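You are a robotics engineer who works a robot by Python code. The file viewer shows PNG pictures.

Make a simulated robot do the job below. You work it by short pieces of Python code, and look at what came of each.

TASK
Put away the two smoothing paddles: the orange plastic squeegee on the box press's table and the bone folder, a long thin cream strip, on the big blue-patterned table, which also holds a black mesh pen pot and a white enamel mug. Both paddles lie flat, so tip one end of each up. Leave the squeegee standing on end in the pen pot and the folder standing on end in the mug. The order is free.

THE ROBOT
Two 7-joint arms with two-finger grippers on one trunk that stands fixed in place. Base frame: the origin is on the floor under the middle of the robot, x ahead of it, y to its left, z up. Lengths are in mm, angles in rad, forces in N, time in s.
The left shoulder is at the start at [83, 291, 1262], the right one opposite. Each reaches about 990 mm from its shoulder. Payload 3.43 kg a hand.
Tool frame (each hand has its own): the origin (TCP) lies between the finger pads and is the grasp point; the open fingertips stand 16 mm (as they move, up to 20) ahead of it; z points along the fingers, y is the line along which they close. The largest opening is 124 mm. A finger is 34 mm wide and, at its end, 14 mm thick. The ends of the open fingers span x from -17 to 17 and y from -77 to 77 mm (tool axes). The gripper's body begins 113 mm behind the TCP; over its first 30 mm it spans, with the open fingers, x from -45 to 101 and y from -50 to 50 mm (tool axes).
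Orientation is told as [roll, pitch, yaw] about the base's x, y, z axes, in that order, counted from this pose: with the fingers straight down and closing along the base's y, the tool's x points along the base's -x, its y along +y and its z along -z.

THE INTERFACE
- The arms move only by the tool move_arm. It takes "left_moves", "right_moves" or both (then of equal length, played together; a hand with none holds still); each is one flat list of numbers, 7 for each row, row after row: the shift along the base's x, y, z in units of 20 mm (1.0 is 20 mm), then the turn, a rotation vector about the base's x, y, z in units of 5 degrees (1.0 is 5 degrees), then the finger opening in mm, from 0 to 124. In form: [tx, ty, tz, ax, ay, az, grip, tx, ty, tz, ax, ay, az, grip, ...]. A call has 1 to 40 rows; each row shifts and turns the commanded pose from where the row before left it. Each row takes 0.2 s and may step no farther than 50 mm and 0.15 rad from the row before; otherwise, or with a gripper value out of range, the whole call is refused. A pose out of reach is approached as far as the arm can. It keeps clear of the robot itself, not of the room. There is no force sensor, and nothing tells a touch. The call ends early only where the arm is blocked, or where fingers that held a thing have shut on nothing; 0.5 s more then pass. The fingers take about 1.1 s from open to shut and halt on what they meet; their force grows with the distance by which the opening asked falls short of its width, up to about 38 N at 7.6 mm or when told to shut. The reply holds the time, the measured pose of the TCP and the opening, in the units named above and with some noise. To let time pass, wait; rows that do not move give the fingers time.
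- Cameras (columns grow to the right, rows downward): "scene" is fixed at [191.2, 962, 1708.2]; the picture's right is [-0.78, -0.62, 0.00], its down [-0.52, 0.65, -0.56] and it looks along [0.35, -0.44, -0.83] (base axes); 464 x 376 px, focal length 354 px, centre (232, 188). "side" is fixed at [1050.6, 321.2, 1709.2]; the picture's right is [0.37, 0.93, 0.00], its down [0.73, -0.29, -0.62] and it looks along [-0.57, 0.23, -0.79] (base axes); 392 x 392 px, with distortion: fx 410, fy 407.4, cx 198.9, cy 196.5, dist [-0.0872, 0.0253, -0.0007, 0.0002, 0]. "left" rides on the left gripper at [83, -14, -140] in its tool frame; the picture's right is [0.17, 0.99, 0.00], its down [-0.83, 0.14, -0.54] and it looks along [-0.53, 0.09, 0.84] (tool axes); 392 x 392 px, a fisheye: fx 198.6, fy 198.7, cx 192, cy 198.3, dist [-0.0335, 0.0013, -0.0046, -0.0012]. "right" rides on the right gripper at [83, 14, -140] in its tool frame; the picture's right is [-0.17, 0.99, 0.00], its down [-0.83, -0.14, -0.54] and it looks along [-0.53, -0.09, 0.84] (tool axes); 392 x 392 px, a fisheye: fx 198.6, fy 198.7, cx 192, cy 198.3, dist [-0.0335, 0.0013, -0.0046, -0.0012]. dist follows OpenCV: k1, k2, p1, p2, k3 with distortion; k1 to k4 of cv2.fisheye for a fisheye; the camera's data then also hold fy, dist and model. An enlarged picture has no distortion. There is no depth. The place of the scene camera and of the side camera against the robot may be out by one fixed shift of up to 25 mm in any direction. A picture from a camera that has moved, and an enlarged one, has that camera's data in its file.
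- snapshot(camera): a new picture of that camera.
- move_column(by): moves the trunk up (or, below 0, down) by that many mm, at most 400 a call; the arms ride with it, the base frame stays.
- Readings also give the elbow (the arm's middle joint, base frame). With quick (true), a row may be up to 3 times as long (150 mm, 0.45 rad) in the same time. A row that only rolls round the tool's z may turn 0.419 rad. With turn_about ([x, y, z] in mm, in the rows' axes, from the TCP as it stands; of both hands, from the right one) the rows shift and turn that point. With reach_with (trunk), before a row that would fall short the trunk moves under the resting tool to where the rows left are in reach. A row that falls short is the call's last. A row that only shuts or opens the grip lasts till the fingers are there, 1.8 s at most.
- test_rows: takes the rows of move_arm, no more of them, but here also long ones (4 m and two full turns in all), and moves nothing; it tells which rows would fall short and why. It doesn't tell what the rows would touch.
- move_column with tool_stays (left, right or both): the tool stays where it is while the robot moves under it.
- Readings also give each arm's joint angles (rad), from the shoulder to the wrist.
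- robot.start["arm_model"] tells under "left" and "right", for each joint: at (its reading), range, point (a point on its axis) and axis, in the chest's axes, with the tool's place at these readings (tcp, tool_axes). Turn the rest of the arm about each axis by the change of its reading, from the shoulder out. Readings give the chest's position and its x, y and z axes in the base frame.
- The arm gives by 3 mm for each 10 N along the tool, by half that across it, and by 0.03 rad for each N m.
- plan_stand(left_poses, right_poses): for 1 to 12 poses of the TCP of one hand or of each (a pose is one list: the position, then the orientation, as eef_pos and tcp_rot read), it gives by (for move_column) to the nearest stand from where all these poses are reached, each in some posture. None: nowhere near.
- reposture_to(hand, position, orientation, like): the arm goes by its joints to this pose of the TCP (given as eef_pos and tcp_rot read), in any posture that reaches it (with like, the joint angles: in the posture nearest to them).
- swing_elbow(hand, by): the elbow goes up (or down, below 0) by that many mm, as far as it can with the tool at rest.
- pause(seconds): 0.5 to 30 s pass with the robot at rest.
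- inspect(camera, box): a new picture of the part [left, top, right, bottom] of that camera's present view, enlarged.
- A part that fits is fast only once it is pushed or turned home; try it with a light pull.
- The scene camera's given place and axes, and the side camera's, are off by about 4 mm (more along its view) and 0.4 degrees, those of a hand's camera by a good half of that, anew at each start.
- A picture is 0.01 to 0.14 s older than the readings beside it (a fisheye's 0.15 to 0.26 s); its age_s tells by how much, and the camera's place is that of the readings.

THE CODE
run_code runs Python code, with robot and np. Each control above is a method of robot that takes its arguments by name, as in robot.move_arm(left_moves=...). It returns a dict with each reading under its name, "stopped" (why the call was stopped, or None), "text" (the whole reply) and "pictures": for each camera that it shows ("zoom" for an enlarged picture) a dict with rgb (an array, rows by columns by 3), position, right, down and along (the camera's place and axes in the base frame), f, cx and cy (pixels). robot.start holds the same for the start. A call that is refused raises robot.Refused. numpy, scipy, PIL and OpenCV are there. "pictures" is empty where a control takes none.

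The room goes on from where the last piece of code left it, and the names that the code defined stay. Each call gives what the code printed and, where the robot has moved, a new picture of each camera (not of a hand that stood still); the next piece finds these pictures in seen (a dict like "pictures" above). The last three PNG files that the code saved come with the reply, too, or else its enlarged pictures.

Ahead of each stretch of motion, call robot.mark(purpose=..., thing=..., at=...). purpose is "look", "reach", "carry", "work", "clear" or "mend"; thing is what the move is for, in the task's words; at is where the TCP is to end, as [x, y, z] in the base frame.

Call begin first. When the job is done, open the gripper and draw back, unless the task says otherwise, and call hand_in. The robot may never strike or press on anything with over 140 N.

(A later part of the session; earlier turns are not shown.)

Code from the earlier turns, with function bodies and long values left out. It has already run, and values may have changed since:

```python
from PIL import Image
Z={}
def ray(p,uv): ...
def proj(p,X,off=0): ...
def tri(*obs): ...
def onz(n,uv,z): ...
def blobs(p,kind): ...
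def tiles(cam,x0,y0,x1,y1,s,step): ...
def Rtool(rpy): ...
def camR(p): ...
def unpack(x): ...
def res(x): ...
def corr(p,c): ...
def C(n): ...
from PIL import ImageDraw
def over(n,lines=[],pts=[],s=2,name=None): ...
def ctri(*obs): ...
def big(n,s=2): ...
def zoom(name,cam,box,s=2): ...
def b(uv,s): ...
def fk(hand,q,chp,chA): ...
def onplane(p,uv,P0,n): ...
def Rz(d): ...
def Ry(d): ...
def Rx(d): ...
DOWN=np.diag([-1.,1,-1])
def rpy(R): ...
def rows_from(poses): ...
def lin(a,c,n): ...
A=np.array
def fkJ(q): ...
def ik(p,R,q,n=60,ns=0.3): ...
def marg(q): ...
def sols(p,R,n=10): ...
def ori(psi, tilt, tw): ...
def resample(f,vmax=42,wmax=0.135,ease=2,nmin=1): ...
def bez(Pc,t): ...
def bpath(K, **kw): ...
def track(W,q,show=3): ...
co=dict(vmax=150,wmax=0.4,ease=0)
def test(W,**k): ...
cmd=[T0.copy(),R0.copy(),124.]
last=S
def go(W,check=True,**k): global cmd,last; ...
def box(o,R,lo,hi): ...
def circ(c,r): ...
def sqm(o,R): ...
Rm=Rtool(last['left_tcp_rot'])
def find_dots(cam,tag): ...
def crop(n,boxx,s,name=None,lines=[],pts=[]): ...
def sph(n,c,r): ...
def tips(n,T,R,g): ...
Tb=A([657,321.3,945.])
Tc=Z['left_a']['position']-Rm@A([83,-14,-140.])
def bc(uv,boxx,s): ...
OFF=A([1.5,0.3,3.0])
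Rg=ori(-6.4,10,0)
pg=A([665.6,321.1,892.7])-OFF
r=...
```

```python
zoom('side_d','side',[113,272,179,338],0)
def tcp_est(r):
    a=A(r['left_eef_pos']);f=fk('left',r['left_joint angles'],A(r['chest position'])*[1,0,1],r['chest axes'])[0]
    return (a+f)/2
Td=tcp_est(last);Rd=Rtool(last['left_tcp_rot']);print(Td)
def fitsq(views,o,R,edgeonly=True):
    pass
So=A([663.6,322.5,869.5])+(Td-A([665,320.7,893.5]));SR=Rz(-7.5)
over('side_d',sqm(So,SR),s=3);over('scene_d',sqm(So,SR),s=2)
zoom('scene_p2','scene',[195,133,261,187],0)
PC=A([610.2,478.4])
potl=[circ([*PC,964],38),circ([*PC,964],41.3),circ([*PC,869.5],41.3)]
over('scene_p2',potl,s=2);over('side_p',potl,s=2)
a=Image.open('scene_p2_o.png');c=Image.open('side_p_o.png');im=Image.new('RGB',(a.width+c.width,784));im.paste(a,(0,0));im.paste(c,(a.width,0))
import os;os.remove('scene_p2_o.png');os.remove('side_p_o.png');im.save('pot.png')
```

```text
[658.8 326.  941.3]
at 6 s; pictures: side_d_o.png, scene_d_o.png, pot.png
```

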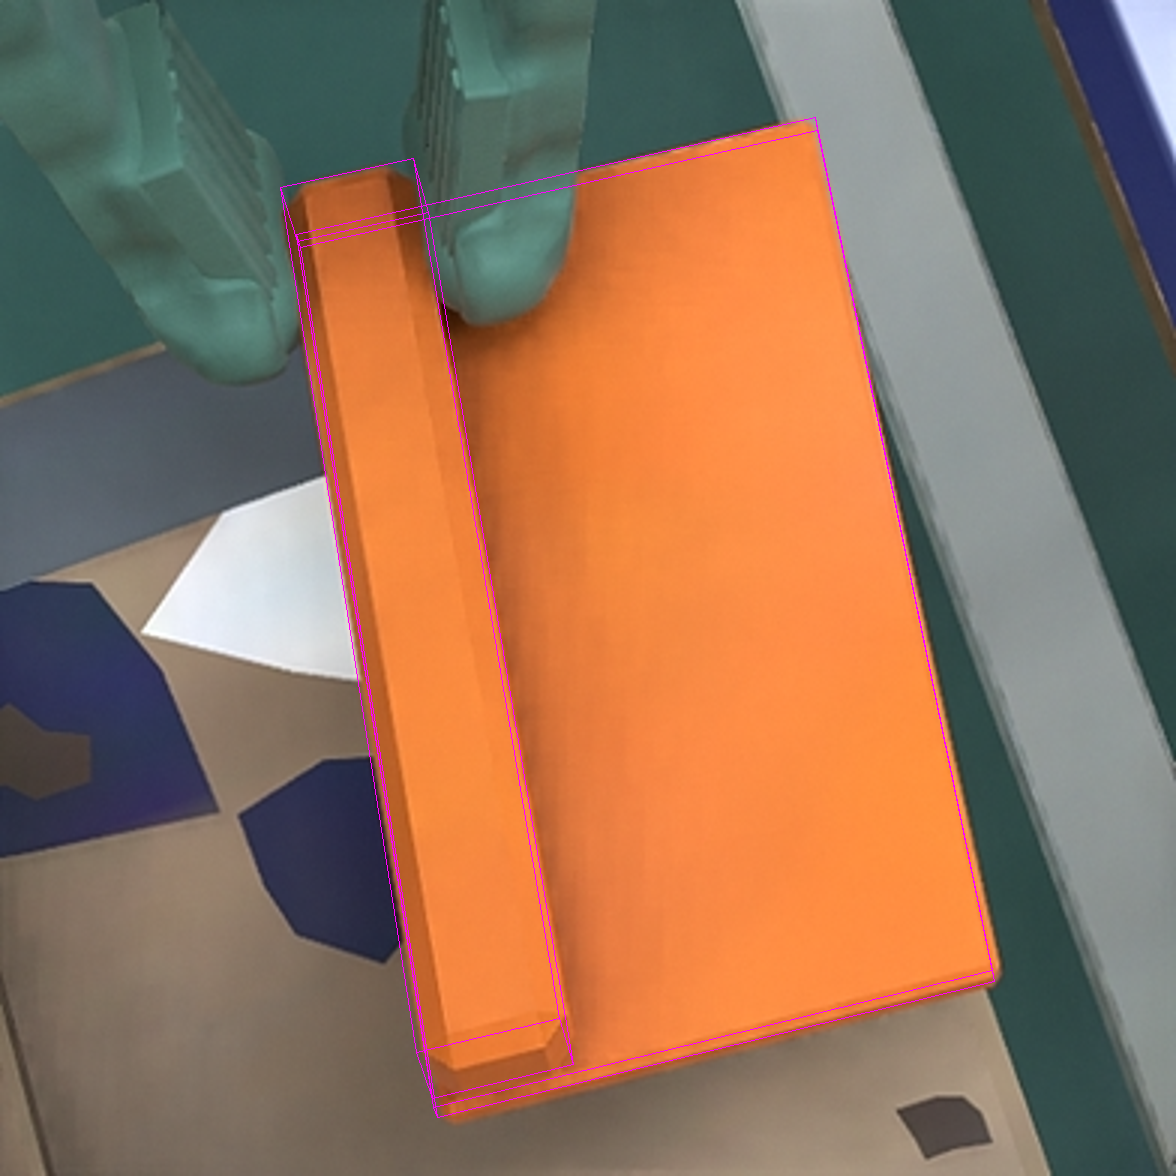

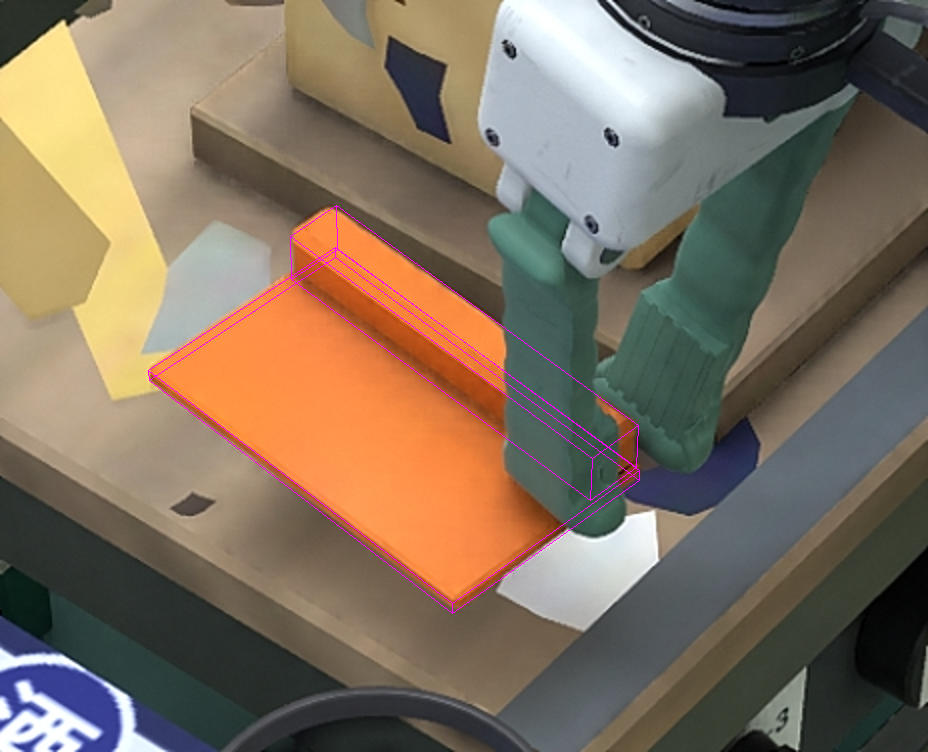

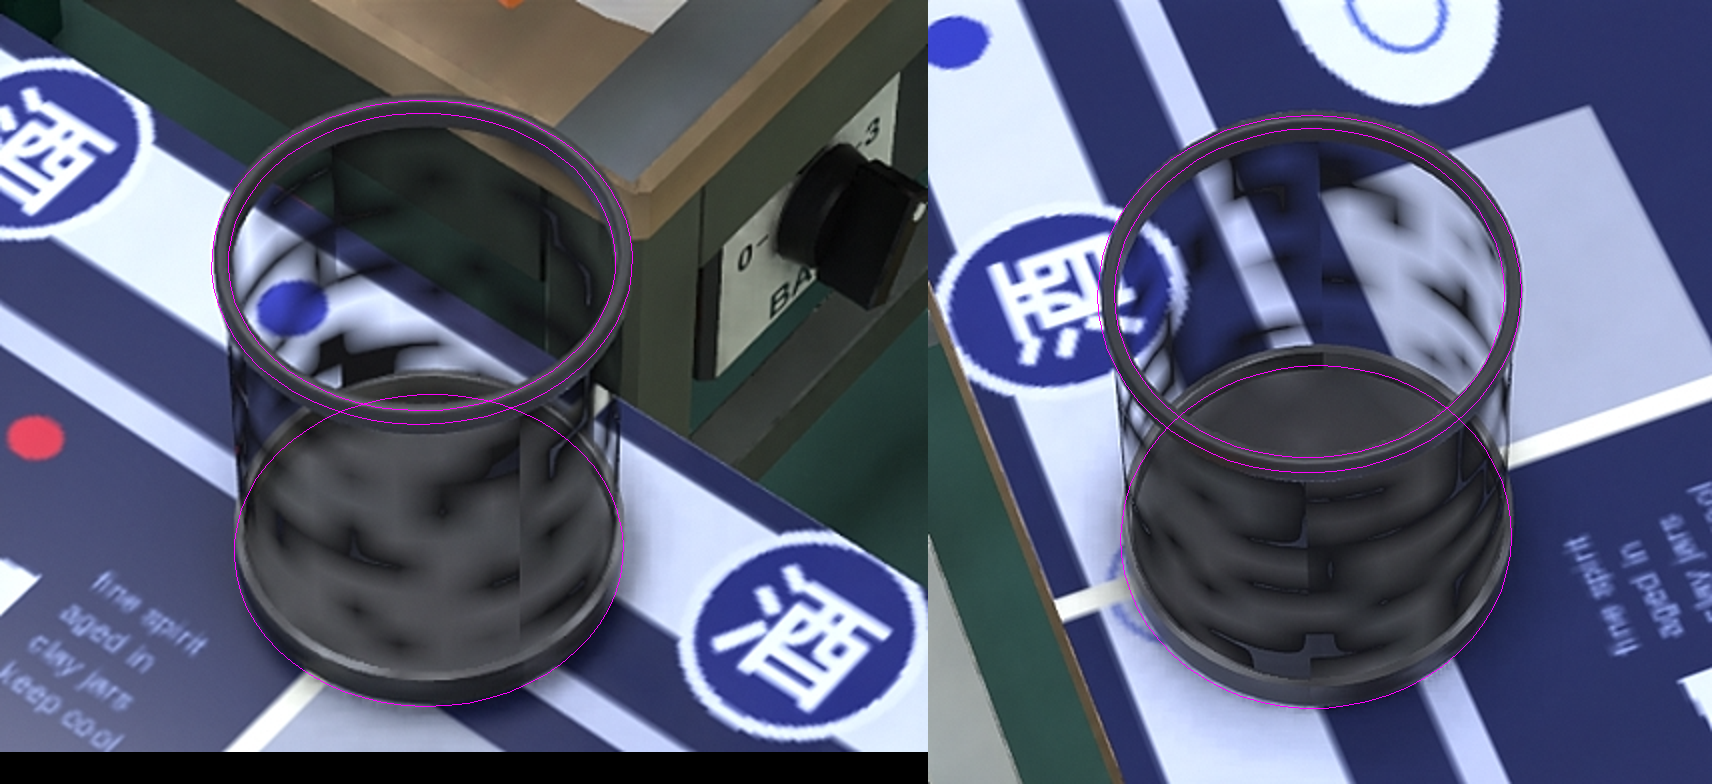

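```python
FO=A([1.0,0.8,-0.3]) # fixed frame minus robot readings
So2=So+[0.7,0.5,0.5];SR2=Rz(-7.2)
h_o=Rd.T@(So2-Td-FO);h_R=Rd.T@SR2;print(h_o,h_R.round(3).tolist())
psi=-25
SRf=Rz(psi)@A([[0,0,-1.],[0,-1,0],[-1,0,0]]).T
Rf=SRf@h_R.T
def sq_tcp(zb): return A([*PC,zb])-SRf@A([110,24,7.5])-Rf@h_o
def angs(R,near):
    z=R[:,2];ps=np.degrees(np.arctan2(z[1],z[0]));tl=np.degrees(np.arccos(-z[2]))
    M=(Rz(ps)@Ry(-tl)).T@R@DOWN;tw=np.degrees(np.arctan2(M[1,0],M[0,0]));tw+=360*round((near-tw)/360)
    return [ps,tl,tw]
af=angs(Rf,-180);print(af,sq_tcp(980),sq_tcp(877))
OFF=A([1.2,0.8,2.0])
pe=sq_tcp(982)-OFF
K=[[*cmd[0],-6.4,10,0,0],[645,338,1020,-9,20,-12,0],[620,390,1085,-17,45,-75,0],[*(pe+[0,-10,45]),af[0],af[1]-5,af[2]+10,0],[*pe,*af,0]]
W=bpath(K)
cor=A([[x,y,z] for x in(0,110) for y,z in((-8,0),(56,0),(-8,18))])
for p,R,g in W:
    X=p+(R@(h_o[:,None]+h_R@cor.T)).T
    print(p,'min z',X[:,2].min().round(),'min y',X[:,1].min().round(),'max x',X[:,0].max().round(),'cam',p+R@A([115,-14,-160]))
print(len(W),test([tuple(cmd)]+W+[(sq_tcp(877),Rf,0)]))
```

```text
[ 5.9  1.3 22.5] [[-0.984, -0.013, -0.177], [-0.013, 1.0, -0.002], [0.177, 0.0, -0.984]]
[np.float64(-25.024417102372766), np.float64(79.80074322522061), np.float64(-179.22517396228756)] [ 606.7  507.9 1088.1] [606.7 507.9 985.1]
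[658.2 325.8 949.6] min z 926.0 min y 302.0 max x 775.0 cam [ 513.4  332.5 1083.8]
[655.  329.7 964.4] min z 941.0 min y 298.0 max x 775.0 cam [ 505.5  346.5 1092.5]
[651.2 335.6 980.9] min z 957.0 min y 291.0 max x 774.0 cam [ 497.3  367.7 1100.6]
[647.8 341.5 994.1] min z 970.0 min y 286.0 max x 772.0 cam [ 492.2  388.8 1106.2]
[ 644.8  347.4 1005.4] min z 981.0 min y 281.0 max x 769.0 cam [ 489.6  409.5 1110.6]
[ 642.1  353.5 1015.3] min z 991.0 min y 277.0 max x 763.0 cam [ 489.2  429.7 1114.5]
[ 639.5  359.7 1024.2] min z 1000.0 min y 275.0 max x 756.0 cam [ 490.8  449.2 1118.5]
[ 637.1  365.9 1032.4] min z 1008.0 min y 274.0 max x 747.0 cam [ 493.9  467.6 1122.7]
[ 634.8  372.3 1039.9] min z 1016.0 min y 274.0 max x 737.0 cam [ 498.3  485.  1127.5]
[ 632.6  378.7 1046.9] min z 1023.0 min y 276.0 max x 725.0 cam [ 503.6  501.  1133. ]
[ 630.5  385.2 1053.4] min z 1030.0 min y 279.0 max x 713.0 cam [ 509.7  515.8 1139.2]
[ 628.5  391.8 1059.5] min z 1037.0 min y 284.0 max x 699.0 cam [ 516.   529.1 1146.2]
[ 626.6  398.4 1065.2] min z 1043.0 min y 290.0 max x 686.0 cam [ 522.4  540.9 1154. ]
[ 624.7  405.2 1070.5] min z 1044.0 min y 292.0 max x 681.0 cam [ 528.6  551.2 1162.5]
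[ 622.9  412.  1075.5] min z 1042.0 min y 293.0 max x 677.0 cam [ 534.2  560.1 1171.6]
[ 621.2  418.9 1080.2] min z 1039.0 min y 297.0 max x 672.0 cam [ 539.   567.5 1181.2]
[ 619.5  425.9 1084.6] min z 1034.0 min y 302.0 max x 667.0 cam [ 542.7  573.4 1191.1]
[ 617.9  432.9 1088.6] min z 1030.0 min y 309.0 max x 660.0 cam [ 545.2  578.1 1201.1]
[ 616.3  440.1 1092.2] min z 1025.0 min y 317.0 max x 654.0 cam [ 546.3  581.6 1211. ]
[ 614.8  447.3 1095.5] min z 1020.0 min y 327.0 max x 647.0 cam [ 545.9  583.9 1220.4]
[ 613.3  454.6 1098.4] min z 1015.0 min y 338.0 max x 640.0 cam [ 543.9  585.3 1229.1]
[ 612.   461.9 1100.8] min z 1010.0 min y 351.0 max x 634.0 cam [ 540.2  585.8 1236.8]
[ 610.6  469.3 1102.6] min z 1006.0 min y 365.0 max x 634.0 cam [ 534.9  585.7 1243.2]
[ 609.4  476.8 1103.8] min z 1002.0 min y 379.0 max x 633.0 cam [ 528.   585.  1247.7]
[ 608.2  484.4 1104.1] min z 998.0 min y 395.0 max x 632.0 cam [ 519.8  583.9 1250.1]
[ 607.1  492.  1103.1] min z 995.0 min y 412.0 max x 631.0 cam [ 510.2  582.5 1249.6]
[ 606.1  499.7 1099.7] min z 991.0 min y 429.0 max x 630.0 cam [ 499.6  581.  1244.9]
[ 605.6  504.7 1094.3] min z 986.0 min y 440.0 max x 630.0 cam [ 491.9  579.9 1237.3]
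[ 605.5  507.1 1088.1] min z 980.0 min y 445.0 max x 629.0 cam [ 487.8  579.2 1229.4]
29 every row is in reach
at 6 s; pictures: scene, side
```

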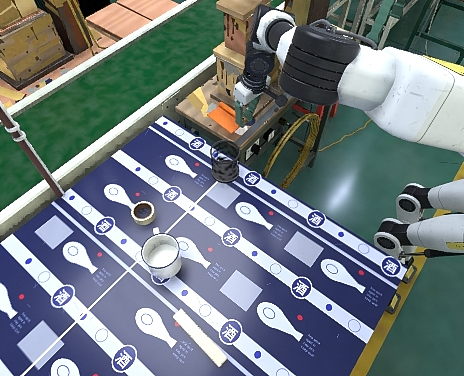

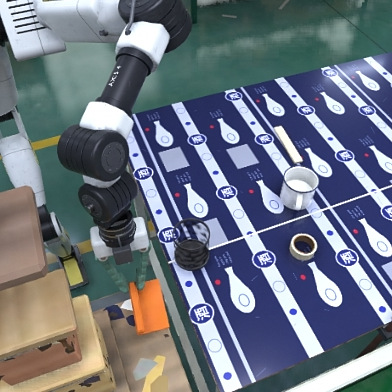

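```python
K=[[*cmd[0],-6.4,10,0,0],[643,352,1020,-9,20,-12,0],[618,410,1085,-17,45,-75,0],[*(pe+[0,-8,45]),af[0],af[1]-5,af[2]+10,0],[*pe,*af,0]]
robot.mark(purpose='carry',thing='orange plastic squeegee',at=[607,508,985])
r=go(bpath(K))
def side_by(names,out):
    ims=[Image.open(n).copy() for n in names];im=Image.new('RGB',(sum(i.width for i in ims),max(i.height for i in ims)));x=0
    for i,n in zip(ims,names): im.paste(i,(x,0));x+=i.width;os.remove(n)
    im.save(out)
def zat(name,cam,X,half=35,s=0):
    p=Z[cam+'0'];u,v=proj(corr(p,cam),X)[0];H,Wd=p['rgb'].shape[:2]
    hv=int(half*H/Wd)
    x0=int(np.clip(u-half,0,Wd-2*half));y0=int(np.clip(v-hv,0,H-2*hv))
    return zoom(name,cam,[x0,y0,x0+2*half,y0+2*hv],s)
Te=tcp_est(last);Re=Rtool(last['left_tcp_rot'])
Se=Te+FO+Re@h_o;SRe=Re@h_R
print('bottom centre',Se+SRe@A([110,24,7.5]),'top',Se+SRe@A([0,24,7.5]))
zat('side_e','side',A([*PC,1015]),42);zat('scene_e','scene',A([*PC,1015]),46);zoom('left_e','left',[135,135,260,260],2)
over('side_e',sqm(Se,SRe)+potl[:1],s=3);over('scene_e',sqm(Se,SRe)+potl[:1],s=3)
```

```text
29 rows; stopped: None
time: 12.6
left_eef_pos: [604.9, 507.4, 1091.4]
left_tcp_rot: [0.073, 1.396, 2.778]
left_gripper_width: 16.2
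left_joint angles: [-0.361, 1.321, 0.672, 1.984, -0.082, 0.168, -1.829]
left_elbow: [40.4, 669.2, 1192.6]
right_eef_pos: [432.0, 35.7, 1194.3]
right_tcp_rot: [0.001, 0.002, 0.001]
right_gripper_width: 124.0
right_joint angles: [2.78, -0.028, -1.587, 1.66, -1.459, 0.682, -2.991]
right_elbow: [378.6, -248.6, 1505.7]
left joints allow a turn about the tool's z of: [1.222, -5.061]
trunk travel left (down, up): [-418.0, 172.0]
chest position: [64.5, 0.2, 1272.0]
chest axes: [[0.8682, 0.0, -0.4962], [0.0, 1.0, -0.0001], [0.4962, 0.0001, 0.8682]]
err [-0.6  0.3  3.3] [-0.1 -0.2 -0.1]
bottom centre [609.3 478.6 981.9] top [ 608.9  478.7 1091.9]
at 13 s; pictures: scene, left, side, left_e.png, side_e_o.png, scene_e_o.png
```

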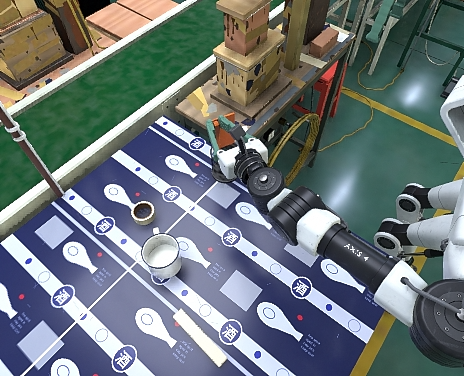

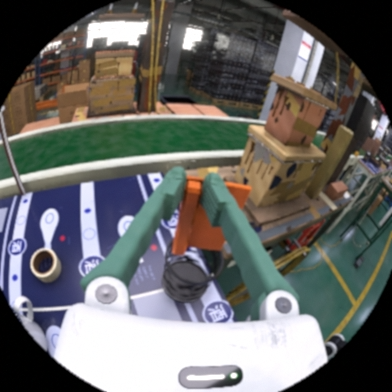

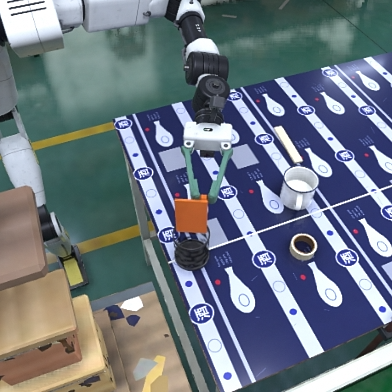

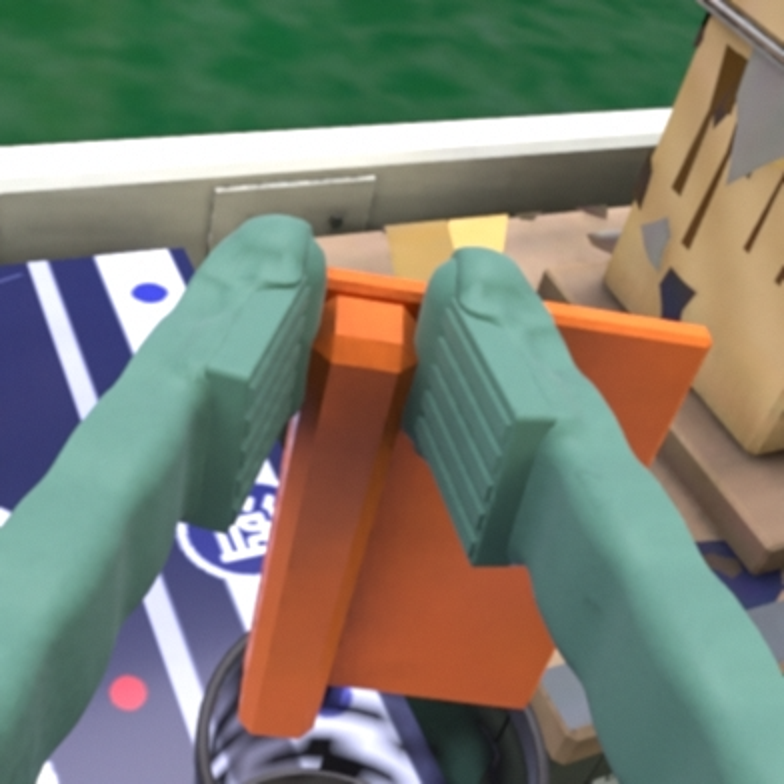

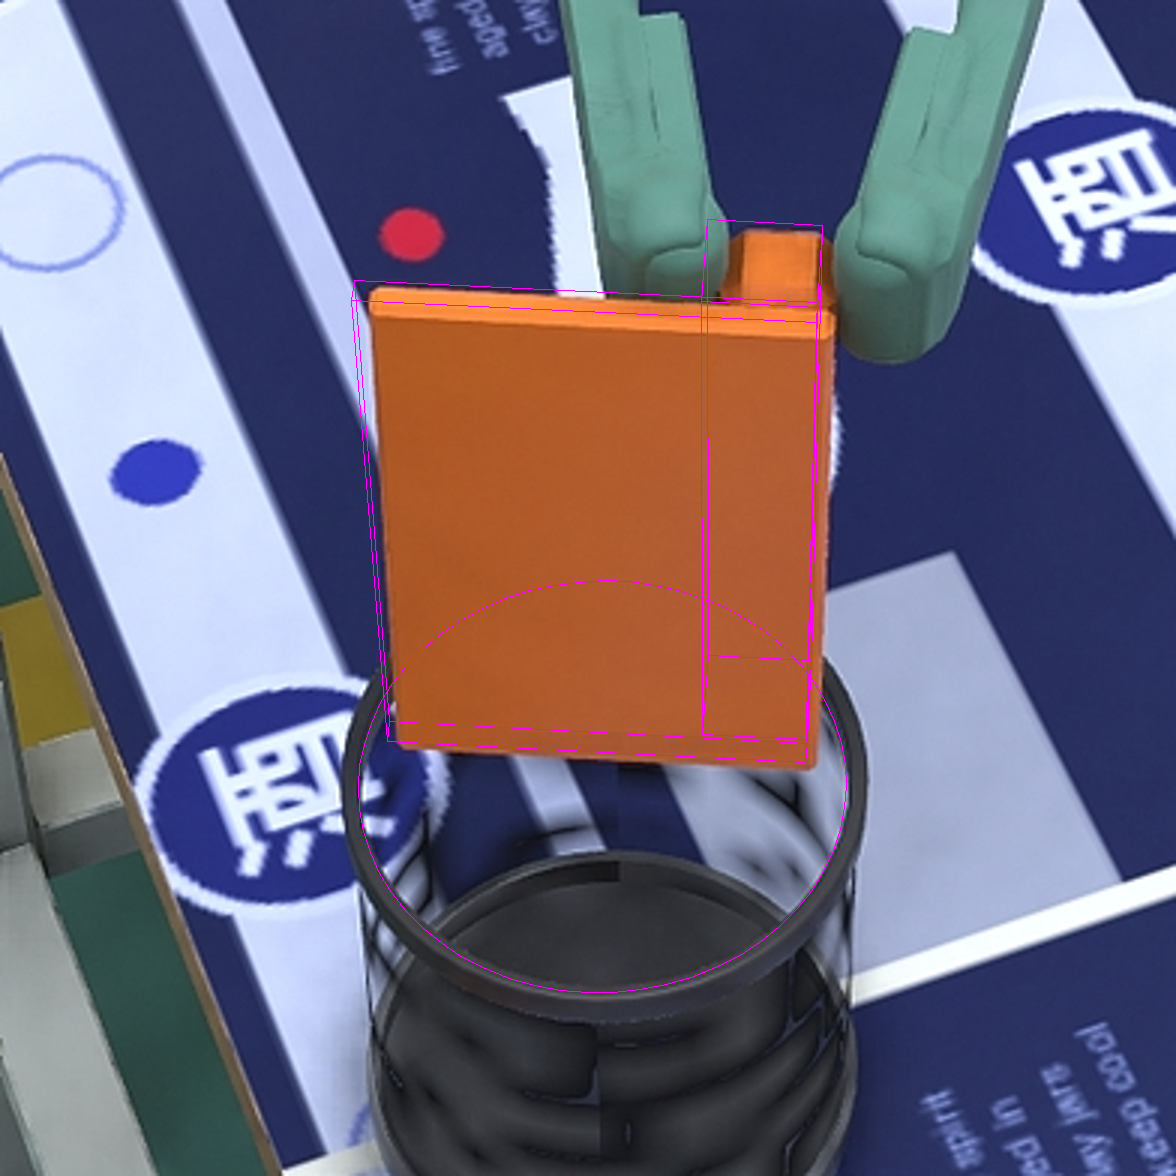

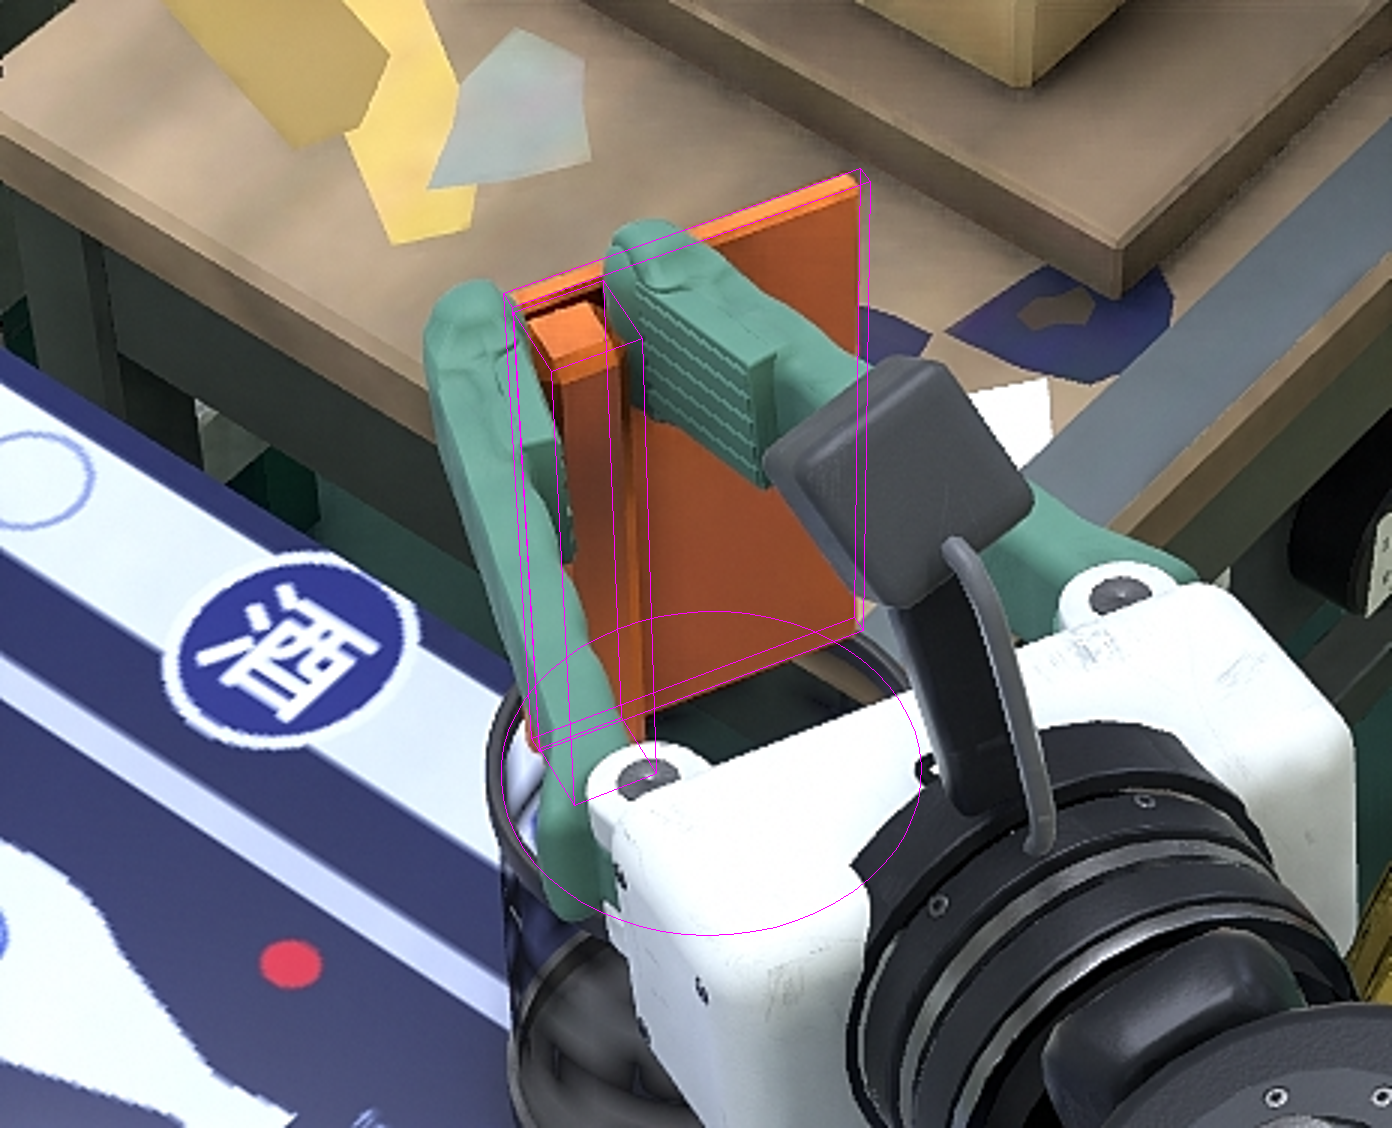

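```python
for a,c,mm in [((400,742),(860,631),[110,56,1.7]),((370,300),(857,180),[0,56,1.7]),((835,322),(512,301),[0,-8,1.7])]:
    X,e=ctri(('side_e',b(a,3)),('scene_e',b(c,3)));print(X,e,X-(Se+SRe@A(mm)))
print([(z,np.linalg.norm(onz(C('side_e'),b((610,882),3),z)[:2]-PC).round(1)) for z in (870,872,874,876)])
p1=cmd[0]+[-0.1,-1.6,-10];p2=p1+[0,0,-95.5]
W=[(p1,cmd[1],0.)]+bpath([[*p1,*af,0],[*p2,*af,0]],vmax=18,ease=2)
r=go(W)
Te2=tcp_est(last);Re2=Rtool(last['left_tcp_rot'])
Se2=Te2+FO+A([1.1,1.5,-0.7])+Re2@h_o;SRe2=Re2@h_R
print('bottom centre',Se2+SRe2@A([110,24,7.5]))
zat('side_f2','side',A([*PC,935]),38);zat('scene_f2','scene',A([*PC,935]),42);zoom('left_f2','left',[135,135,260,260],2)
over('side_f2',sqm(Se2,SRe2)+potl,s=2);over('scene_f2',sqm(Se2,SRe2)+potl,s=2)
```

```text
[601.3 447.9 980.3] [1. 1.] [ 0.3  0.7 -1.6]
[ 601.8  448.8 1090.9] [0.5 0.5] [ 1.2  1.5 -1. ]
[ 628.4  506.  1091.3] [1.7 1.7] [ 0.7  0.7 -0.7]
[(870, np.float64(40.0)), (872, np.float64(38.8)), (874, np.float64(37.5)), (876, np.float64(36.3))]
9 rows; stopped: stopped in row 5 (left hand): the held thing left the tool; the commanded pose is now the measured one
time: 14.0
left_eef_pos: [605.5, 507.5, 1034.9]
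left_tcp_rot: [0.079, 1.395, 2.783]
left_gripper_width: 0.0
left_joint angles: [-0.36, 1.398, 0.435, 1.92, 0.155, 0.19, -1.855]
left_elbow: [62.6, 671.9, 1204.8]
right_eef_pos: [432.0, 35.7, 1194.3]
right_tcp_rot: [-0.001, 0.002, 0.001]
right_gripper_width: 124.0
right_joint angles: [2.779, -0.028, -1.587, 1.662, -1.459, 0.681, -2.99]
right_elbow: [382.2, -248.5, 1508.0]
left joints allow a turn about the tool's z of: [1.047, -5.236]
trunk travel left (down, up): [-419.0, 172.0]
chest position: [66.1, -0.1, 1273.1]
chest axes: [[0.8686, 0.0, -0.4956], [0.0, 1.0, -0.0001], [0.4956, 0.0001, 0.8686]]
stopped in row 5 (left hand): the held thing left the tool; the commanded pose is now the measured one
err [ 0.1  2.  52.3] [-0.1 -0.1 -0.1]
bottom centre [611.7 480.1 926.5]
at 14 s; pictures: scene, left, side, left_f2.png, side_f2_o.png, scene_f2_o.png
```

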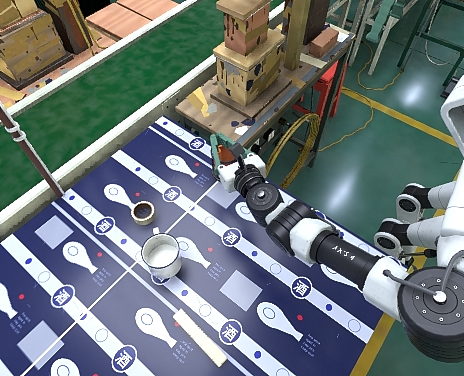

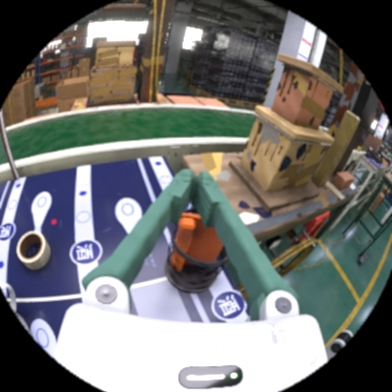

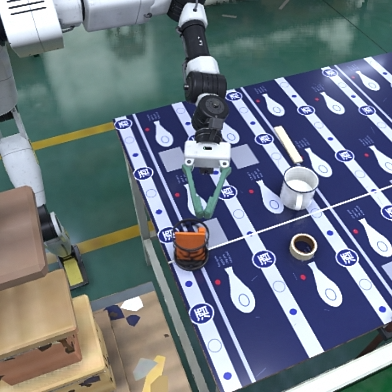

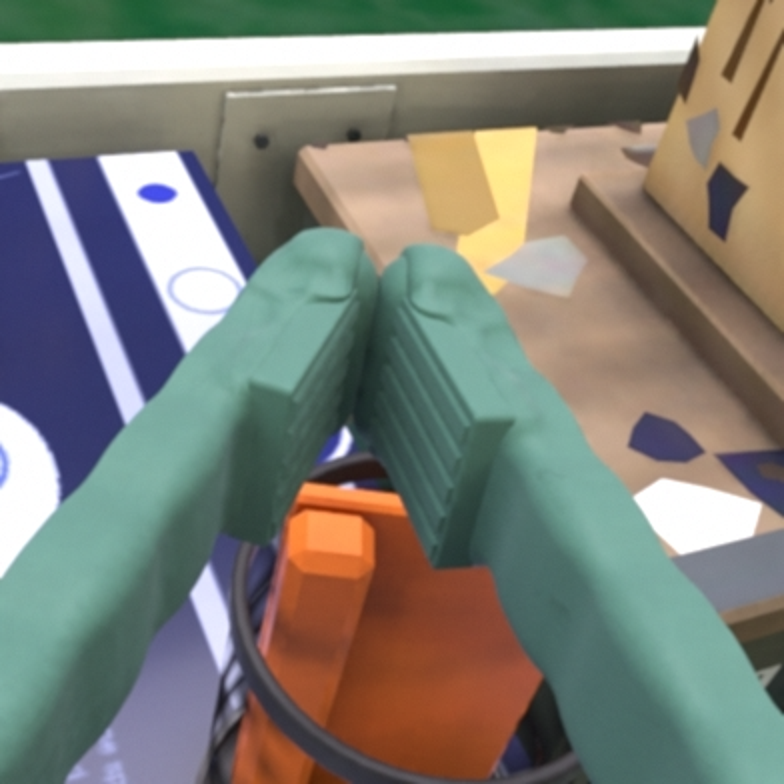

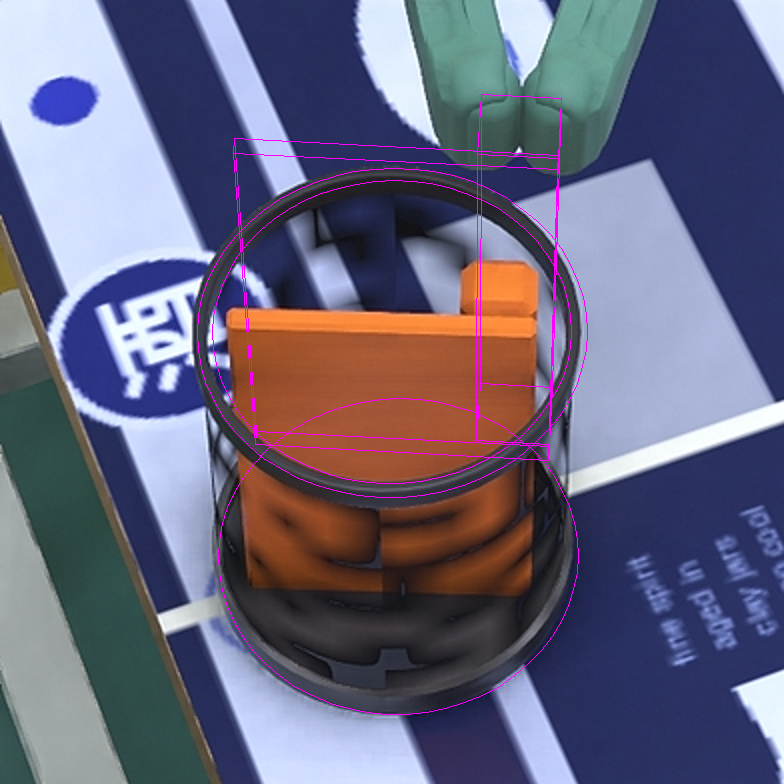

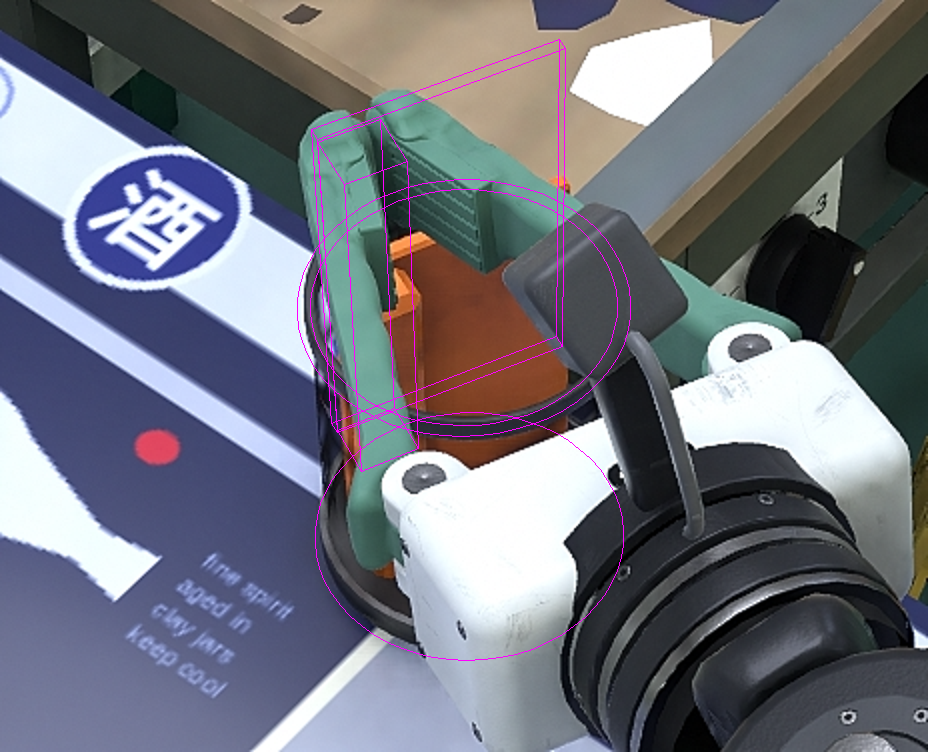

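```python
cmd=[A(last['left_eef_pos']),Rtool(last['left_tcp_rot']),0.]
X,e=ctri(('side_f2',b((228,319),2)),('scene_f2',b((568,184),2)));print('top corner',X,e)
print('top other',onz(C('side_f2'),b((536,328),2),X[2]),'bottoms',onz(C('side_f2'),b((249,587),2),X[2]-109),onz(C('side_f2'),b((531,596),2),X[2]-109))
FC=A([367.5,870.1,869.3]);FR=Rz(-5.05)
def fm(o,R,t=7): return box(o,R,[-75,-12.5,0],[75,12.5,t])
zoom('side_g2','side',[268,120,334,186],0);zoom('scene_g2','scene',[163,305,241,371],0)
crop('side_g2',(100,180,230,290),7,'a.png',fm(FC,FR));crop('side_g2',(100,180,230,290),7,'b.png');side_by(['a.png','b.png'],'fold_side.png')
over('scene_g2',fm(FC,FR),s=3)
MC=A([548.5,793.8])
mugl=[circ([*MC,946],41),circ([*MC,946],44.6),circ([*MC,874],38)]
over('side_m',mugl);over('scene_m',mugl);side_by(['side_m_o.png','scene_m_o.png'],'mug.png')
```

```text
top corner [605.6 443.5 981. ] [0.5 0.5]
top other [631.5 502.4 981. ] bottoms [607.5 443.1 872. ] [633.2 501.9 872. ]
Traceback (most recent call last):
  File "code27", line 8, in <module>
    crop('side_g2',(100,180,230,290),7,'a.png',fm(FC,FR));crop('side_g2',(100,180,230,290),7,'b.png');side_by(['a.png','b.png'],'fold_side.png')
                                                                                                      ~~~~~~~^^^^^^^^^^^^^^^^^^^^^^^^^^^^^^^^^^^
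  File "code25", line 6, in side_by
    ims=[Image.open(n).copy() for n in names];im=Image.new('RGB',(sum(i.width for i in ims),max(i.height for i in ims)));x=0
         ~~~~~~~~~~^^^
FileNotFoundError: [Errno 2] No such file or directory: 'a.png'
at 14 s; pictures: a.png.png, b.png.png
```

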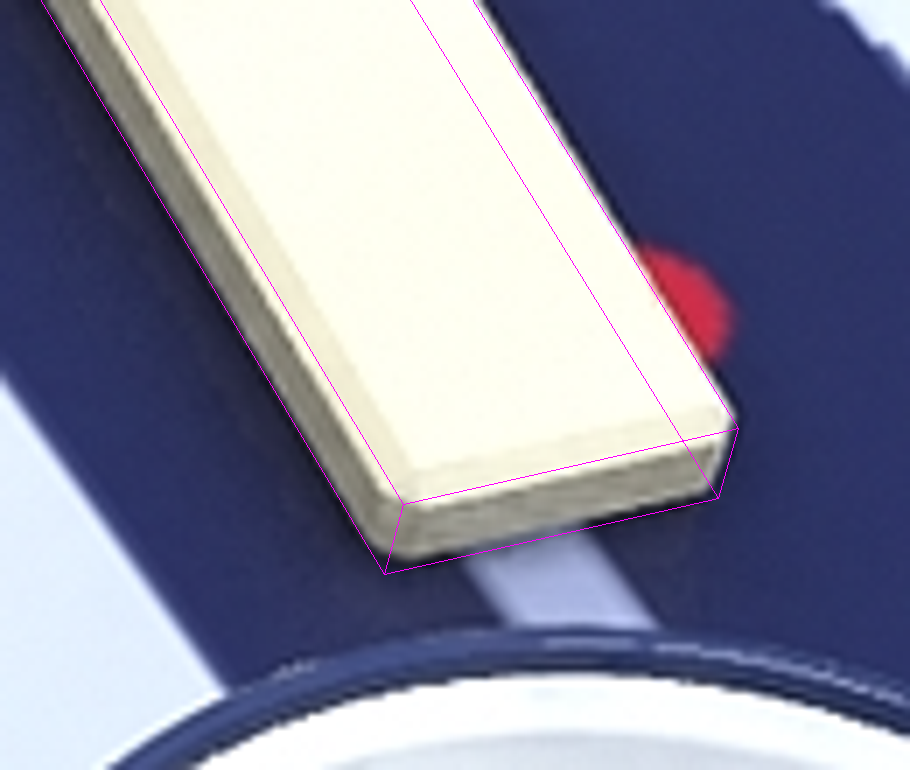

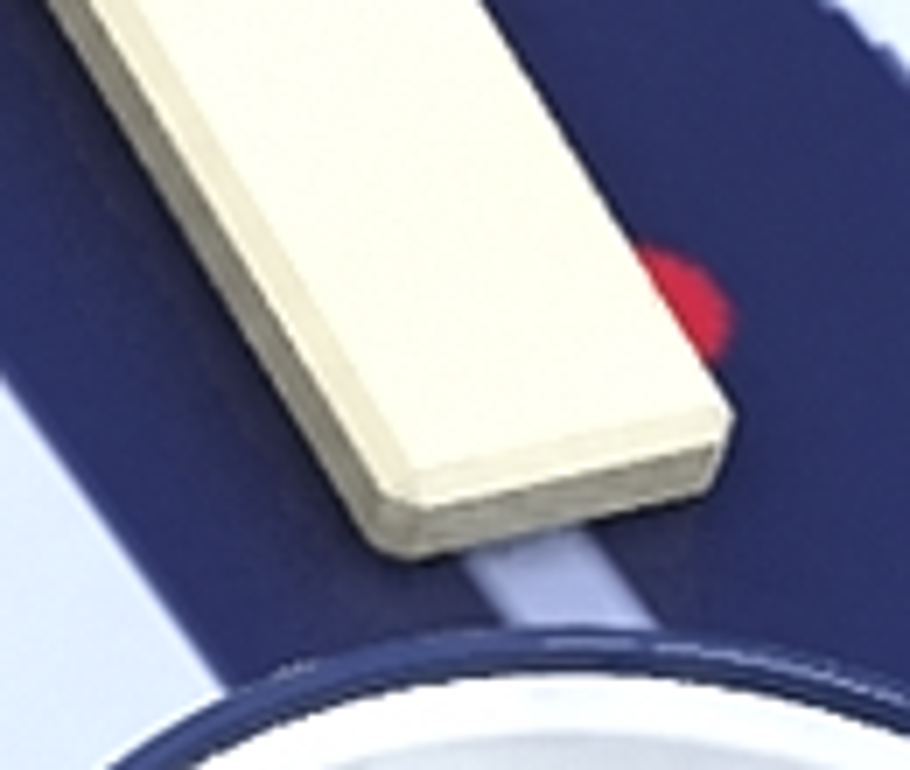

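```python
def fm(o,R,t=8): return box(o,R,[-75,-12.5,0],[75,12.5,t])
over('scene_g2',fm(FC,FR),s=2)
MC=A([548.5,793.8])
mugl=[circ([*MC,946],41),circ([*MC,946],44.6),circ([*MC,874],39)]
over('side_m',mugl);over('scene_m',mugl);over('left_m',mugl);side_by(['side_m_o.png','scene_m_o.png'],'mug.png')
a0=angs(cmd[1],-180);print(a0)
gp=FC+FR@A([45,0,0]);print(gp)
pre=A([gp[0]-1,gp[1]-1,922])
Kf=[[*cmd[0],*a0,0],[510,560,1045,-20,70,-180,20],[420,720,1010,-8,45,-180,40],[pre[0],pre[1]-10,975,-5,10,-180,42],[*pre,-5.05,0,-180,42]]
Wf=bpath(Kf)
for p,R,g in Wf: print(p,round(g),'cam',p+R@A([115,-14,-130]))
g0=A([pre[0],pre[1],888.])
W4=bpath([[*g0,-5,0,-180,25],[*(g0+[0,0,60]),-5,0,-180,25],[450,840,1090,5,55,-180,25],[570,800,1090,15,83,-180,25]],**co)+[(A([580,803,994.]),ori(15,83,-180),25)]
print(len(Wf),test([tuple(cmd)]+Wf+[(g0,Wf[-1][1],36)]+W4))
```

```text
[np.float64(-25.142765149627678), np.float64(79.95935306928773), np.float64(-179.1968703693986)]
[412.3 866.1 869.3]
[ 593.8  514.5 1035.9] 2 cam [ 504.8  572.  1174. ]
[ 572.   530.9 1036.5] 7 cam [ 488.   583.  1179.9]
[ 542.6  559.5 1034.8] 13 cam [ 468.7  603.3 1186.2]
[ 516.9  591.2 1030.8] 19 cam [ 455.9  626.8 1190. ]
[ 494.3  624.9 1025.1] 24 cam [ 448.9  653.  1190.9]
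[ 474.4  660.1 1018. ] 28 cam [ 447.2  681.5 1188.7]
[ 457.2  695.9 1009.6] 32 cam [ 450.5  711.8 1182.9]
[ 443.2  730.5 1000.2] 35 cam [ 457.9  742.2 1173.3]
[431.9 763.4 989.9] 37 cam [ 468.3  772.2 1159.9]
[423.2 794.3 978.3] 39 cam [ 480.9  801.2 1142.4]
[416.9 822.8 964.9] 41 cam [ 495.2  828.5 1120.3]
[412.8 847.8 948.2] 42 cam [ 510.7  852.7 1092.1]
[411.5 861.  932.9] 42 cam [ 521.5  865.2 1067.9]
[411.3 865.1 922. ] 42 cam [ 527.1  869.  1052. ]
14 every row is in reach
at 14 s; pictures: scene, side, scene_g2_o.png, left_m_o.png, mug.png
```

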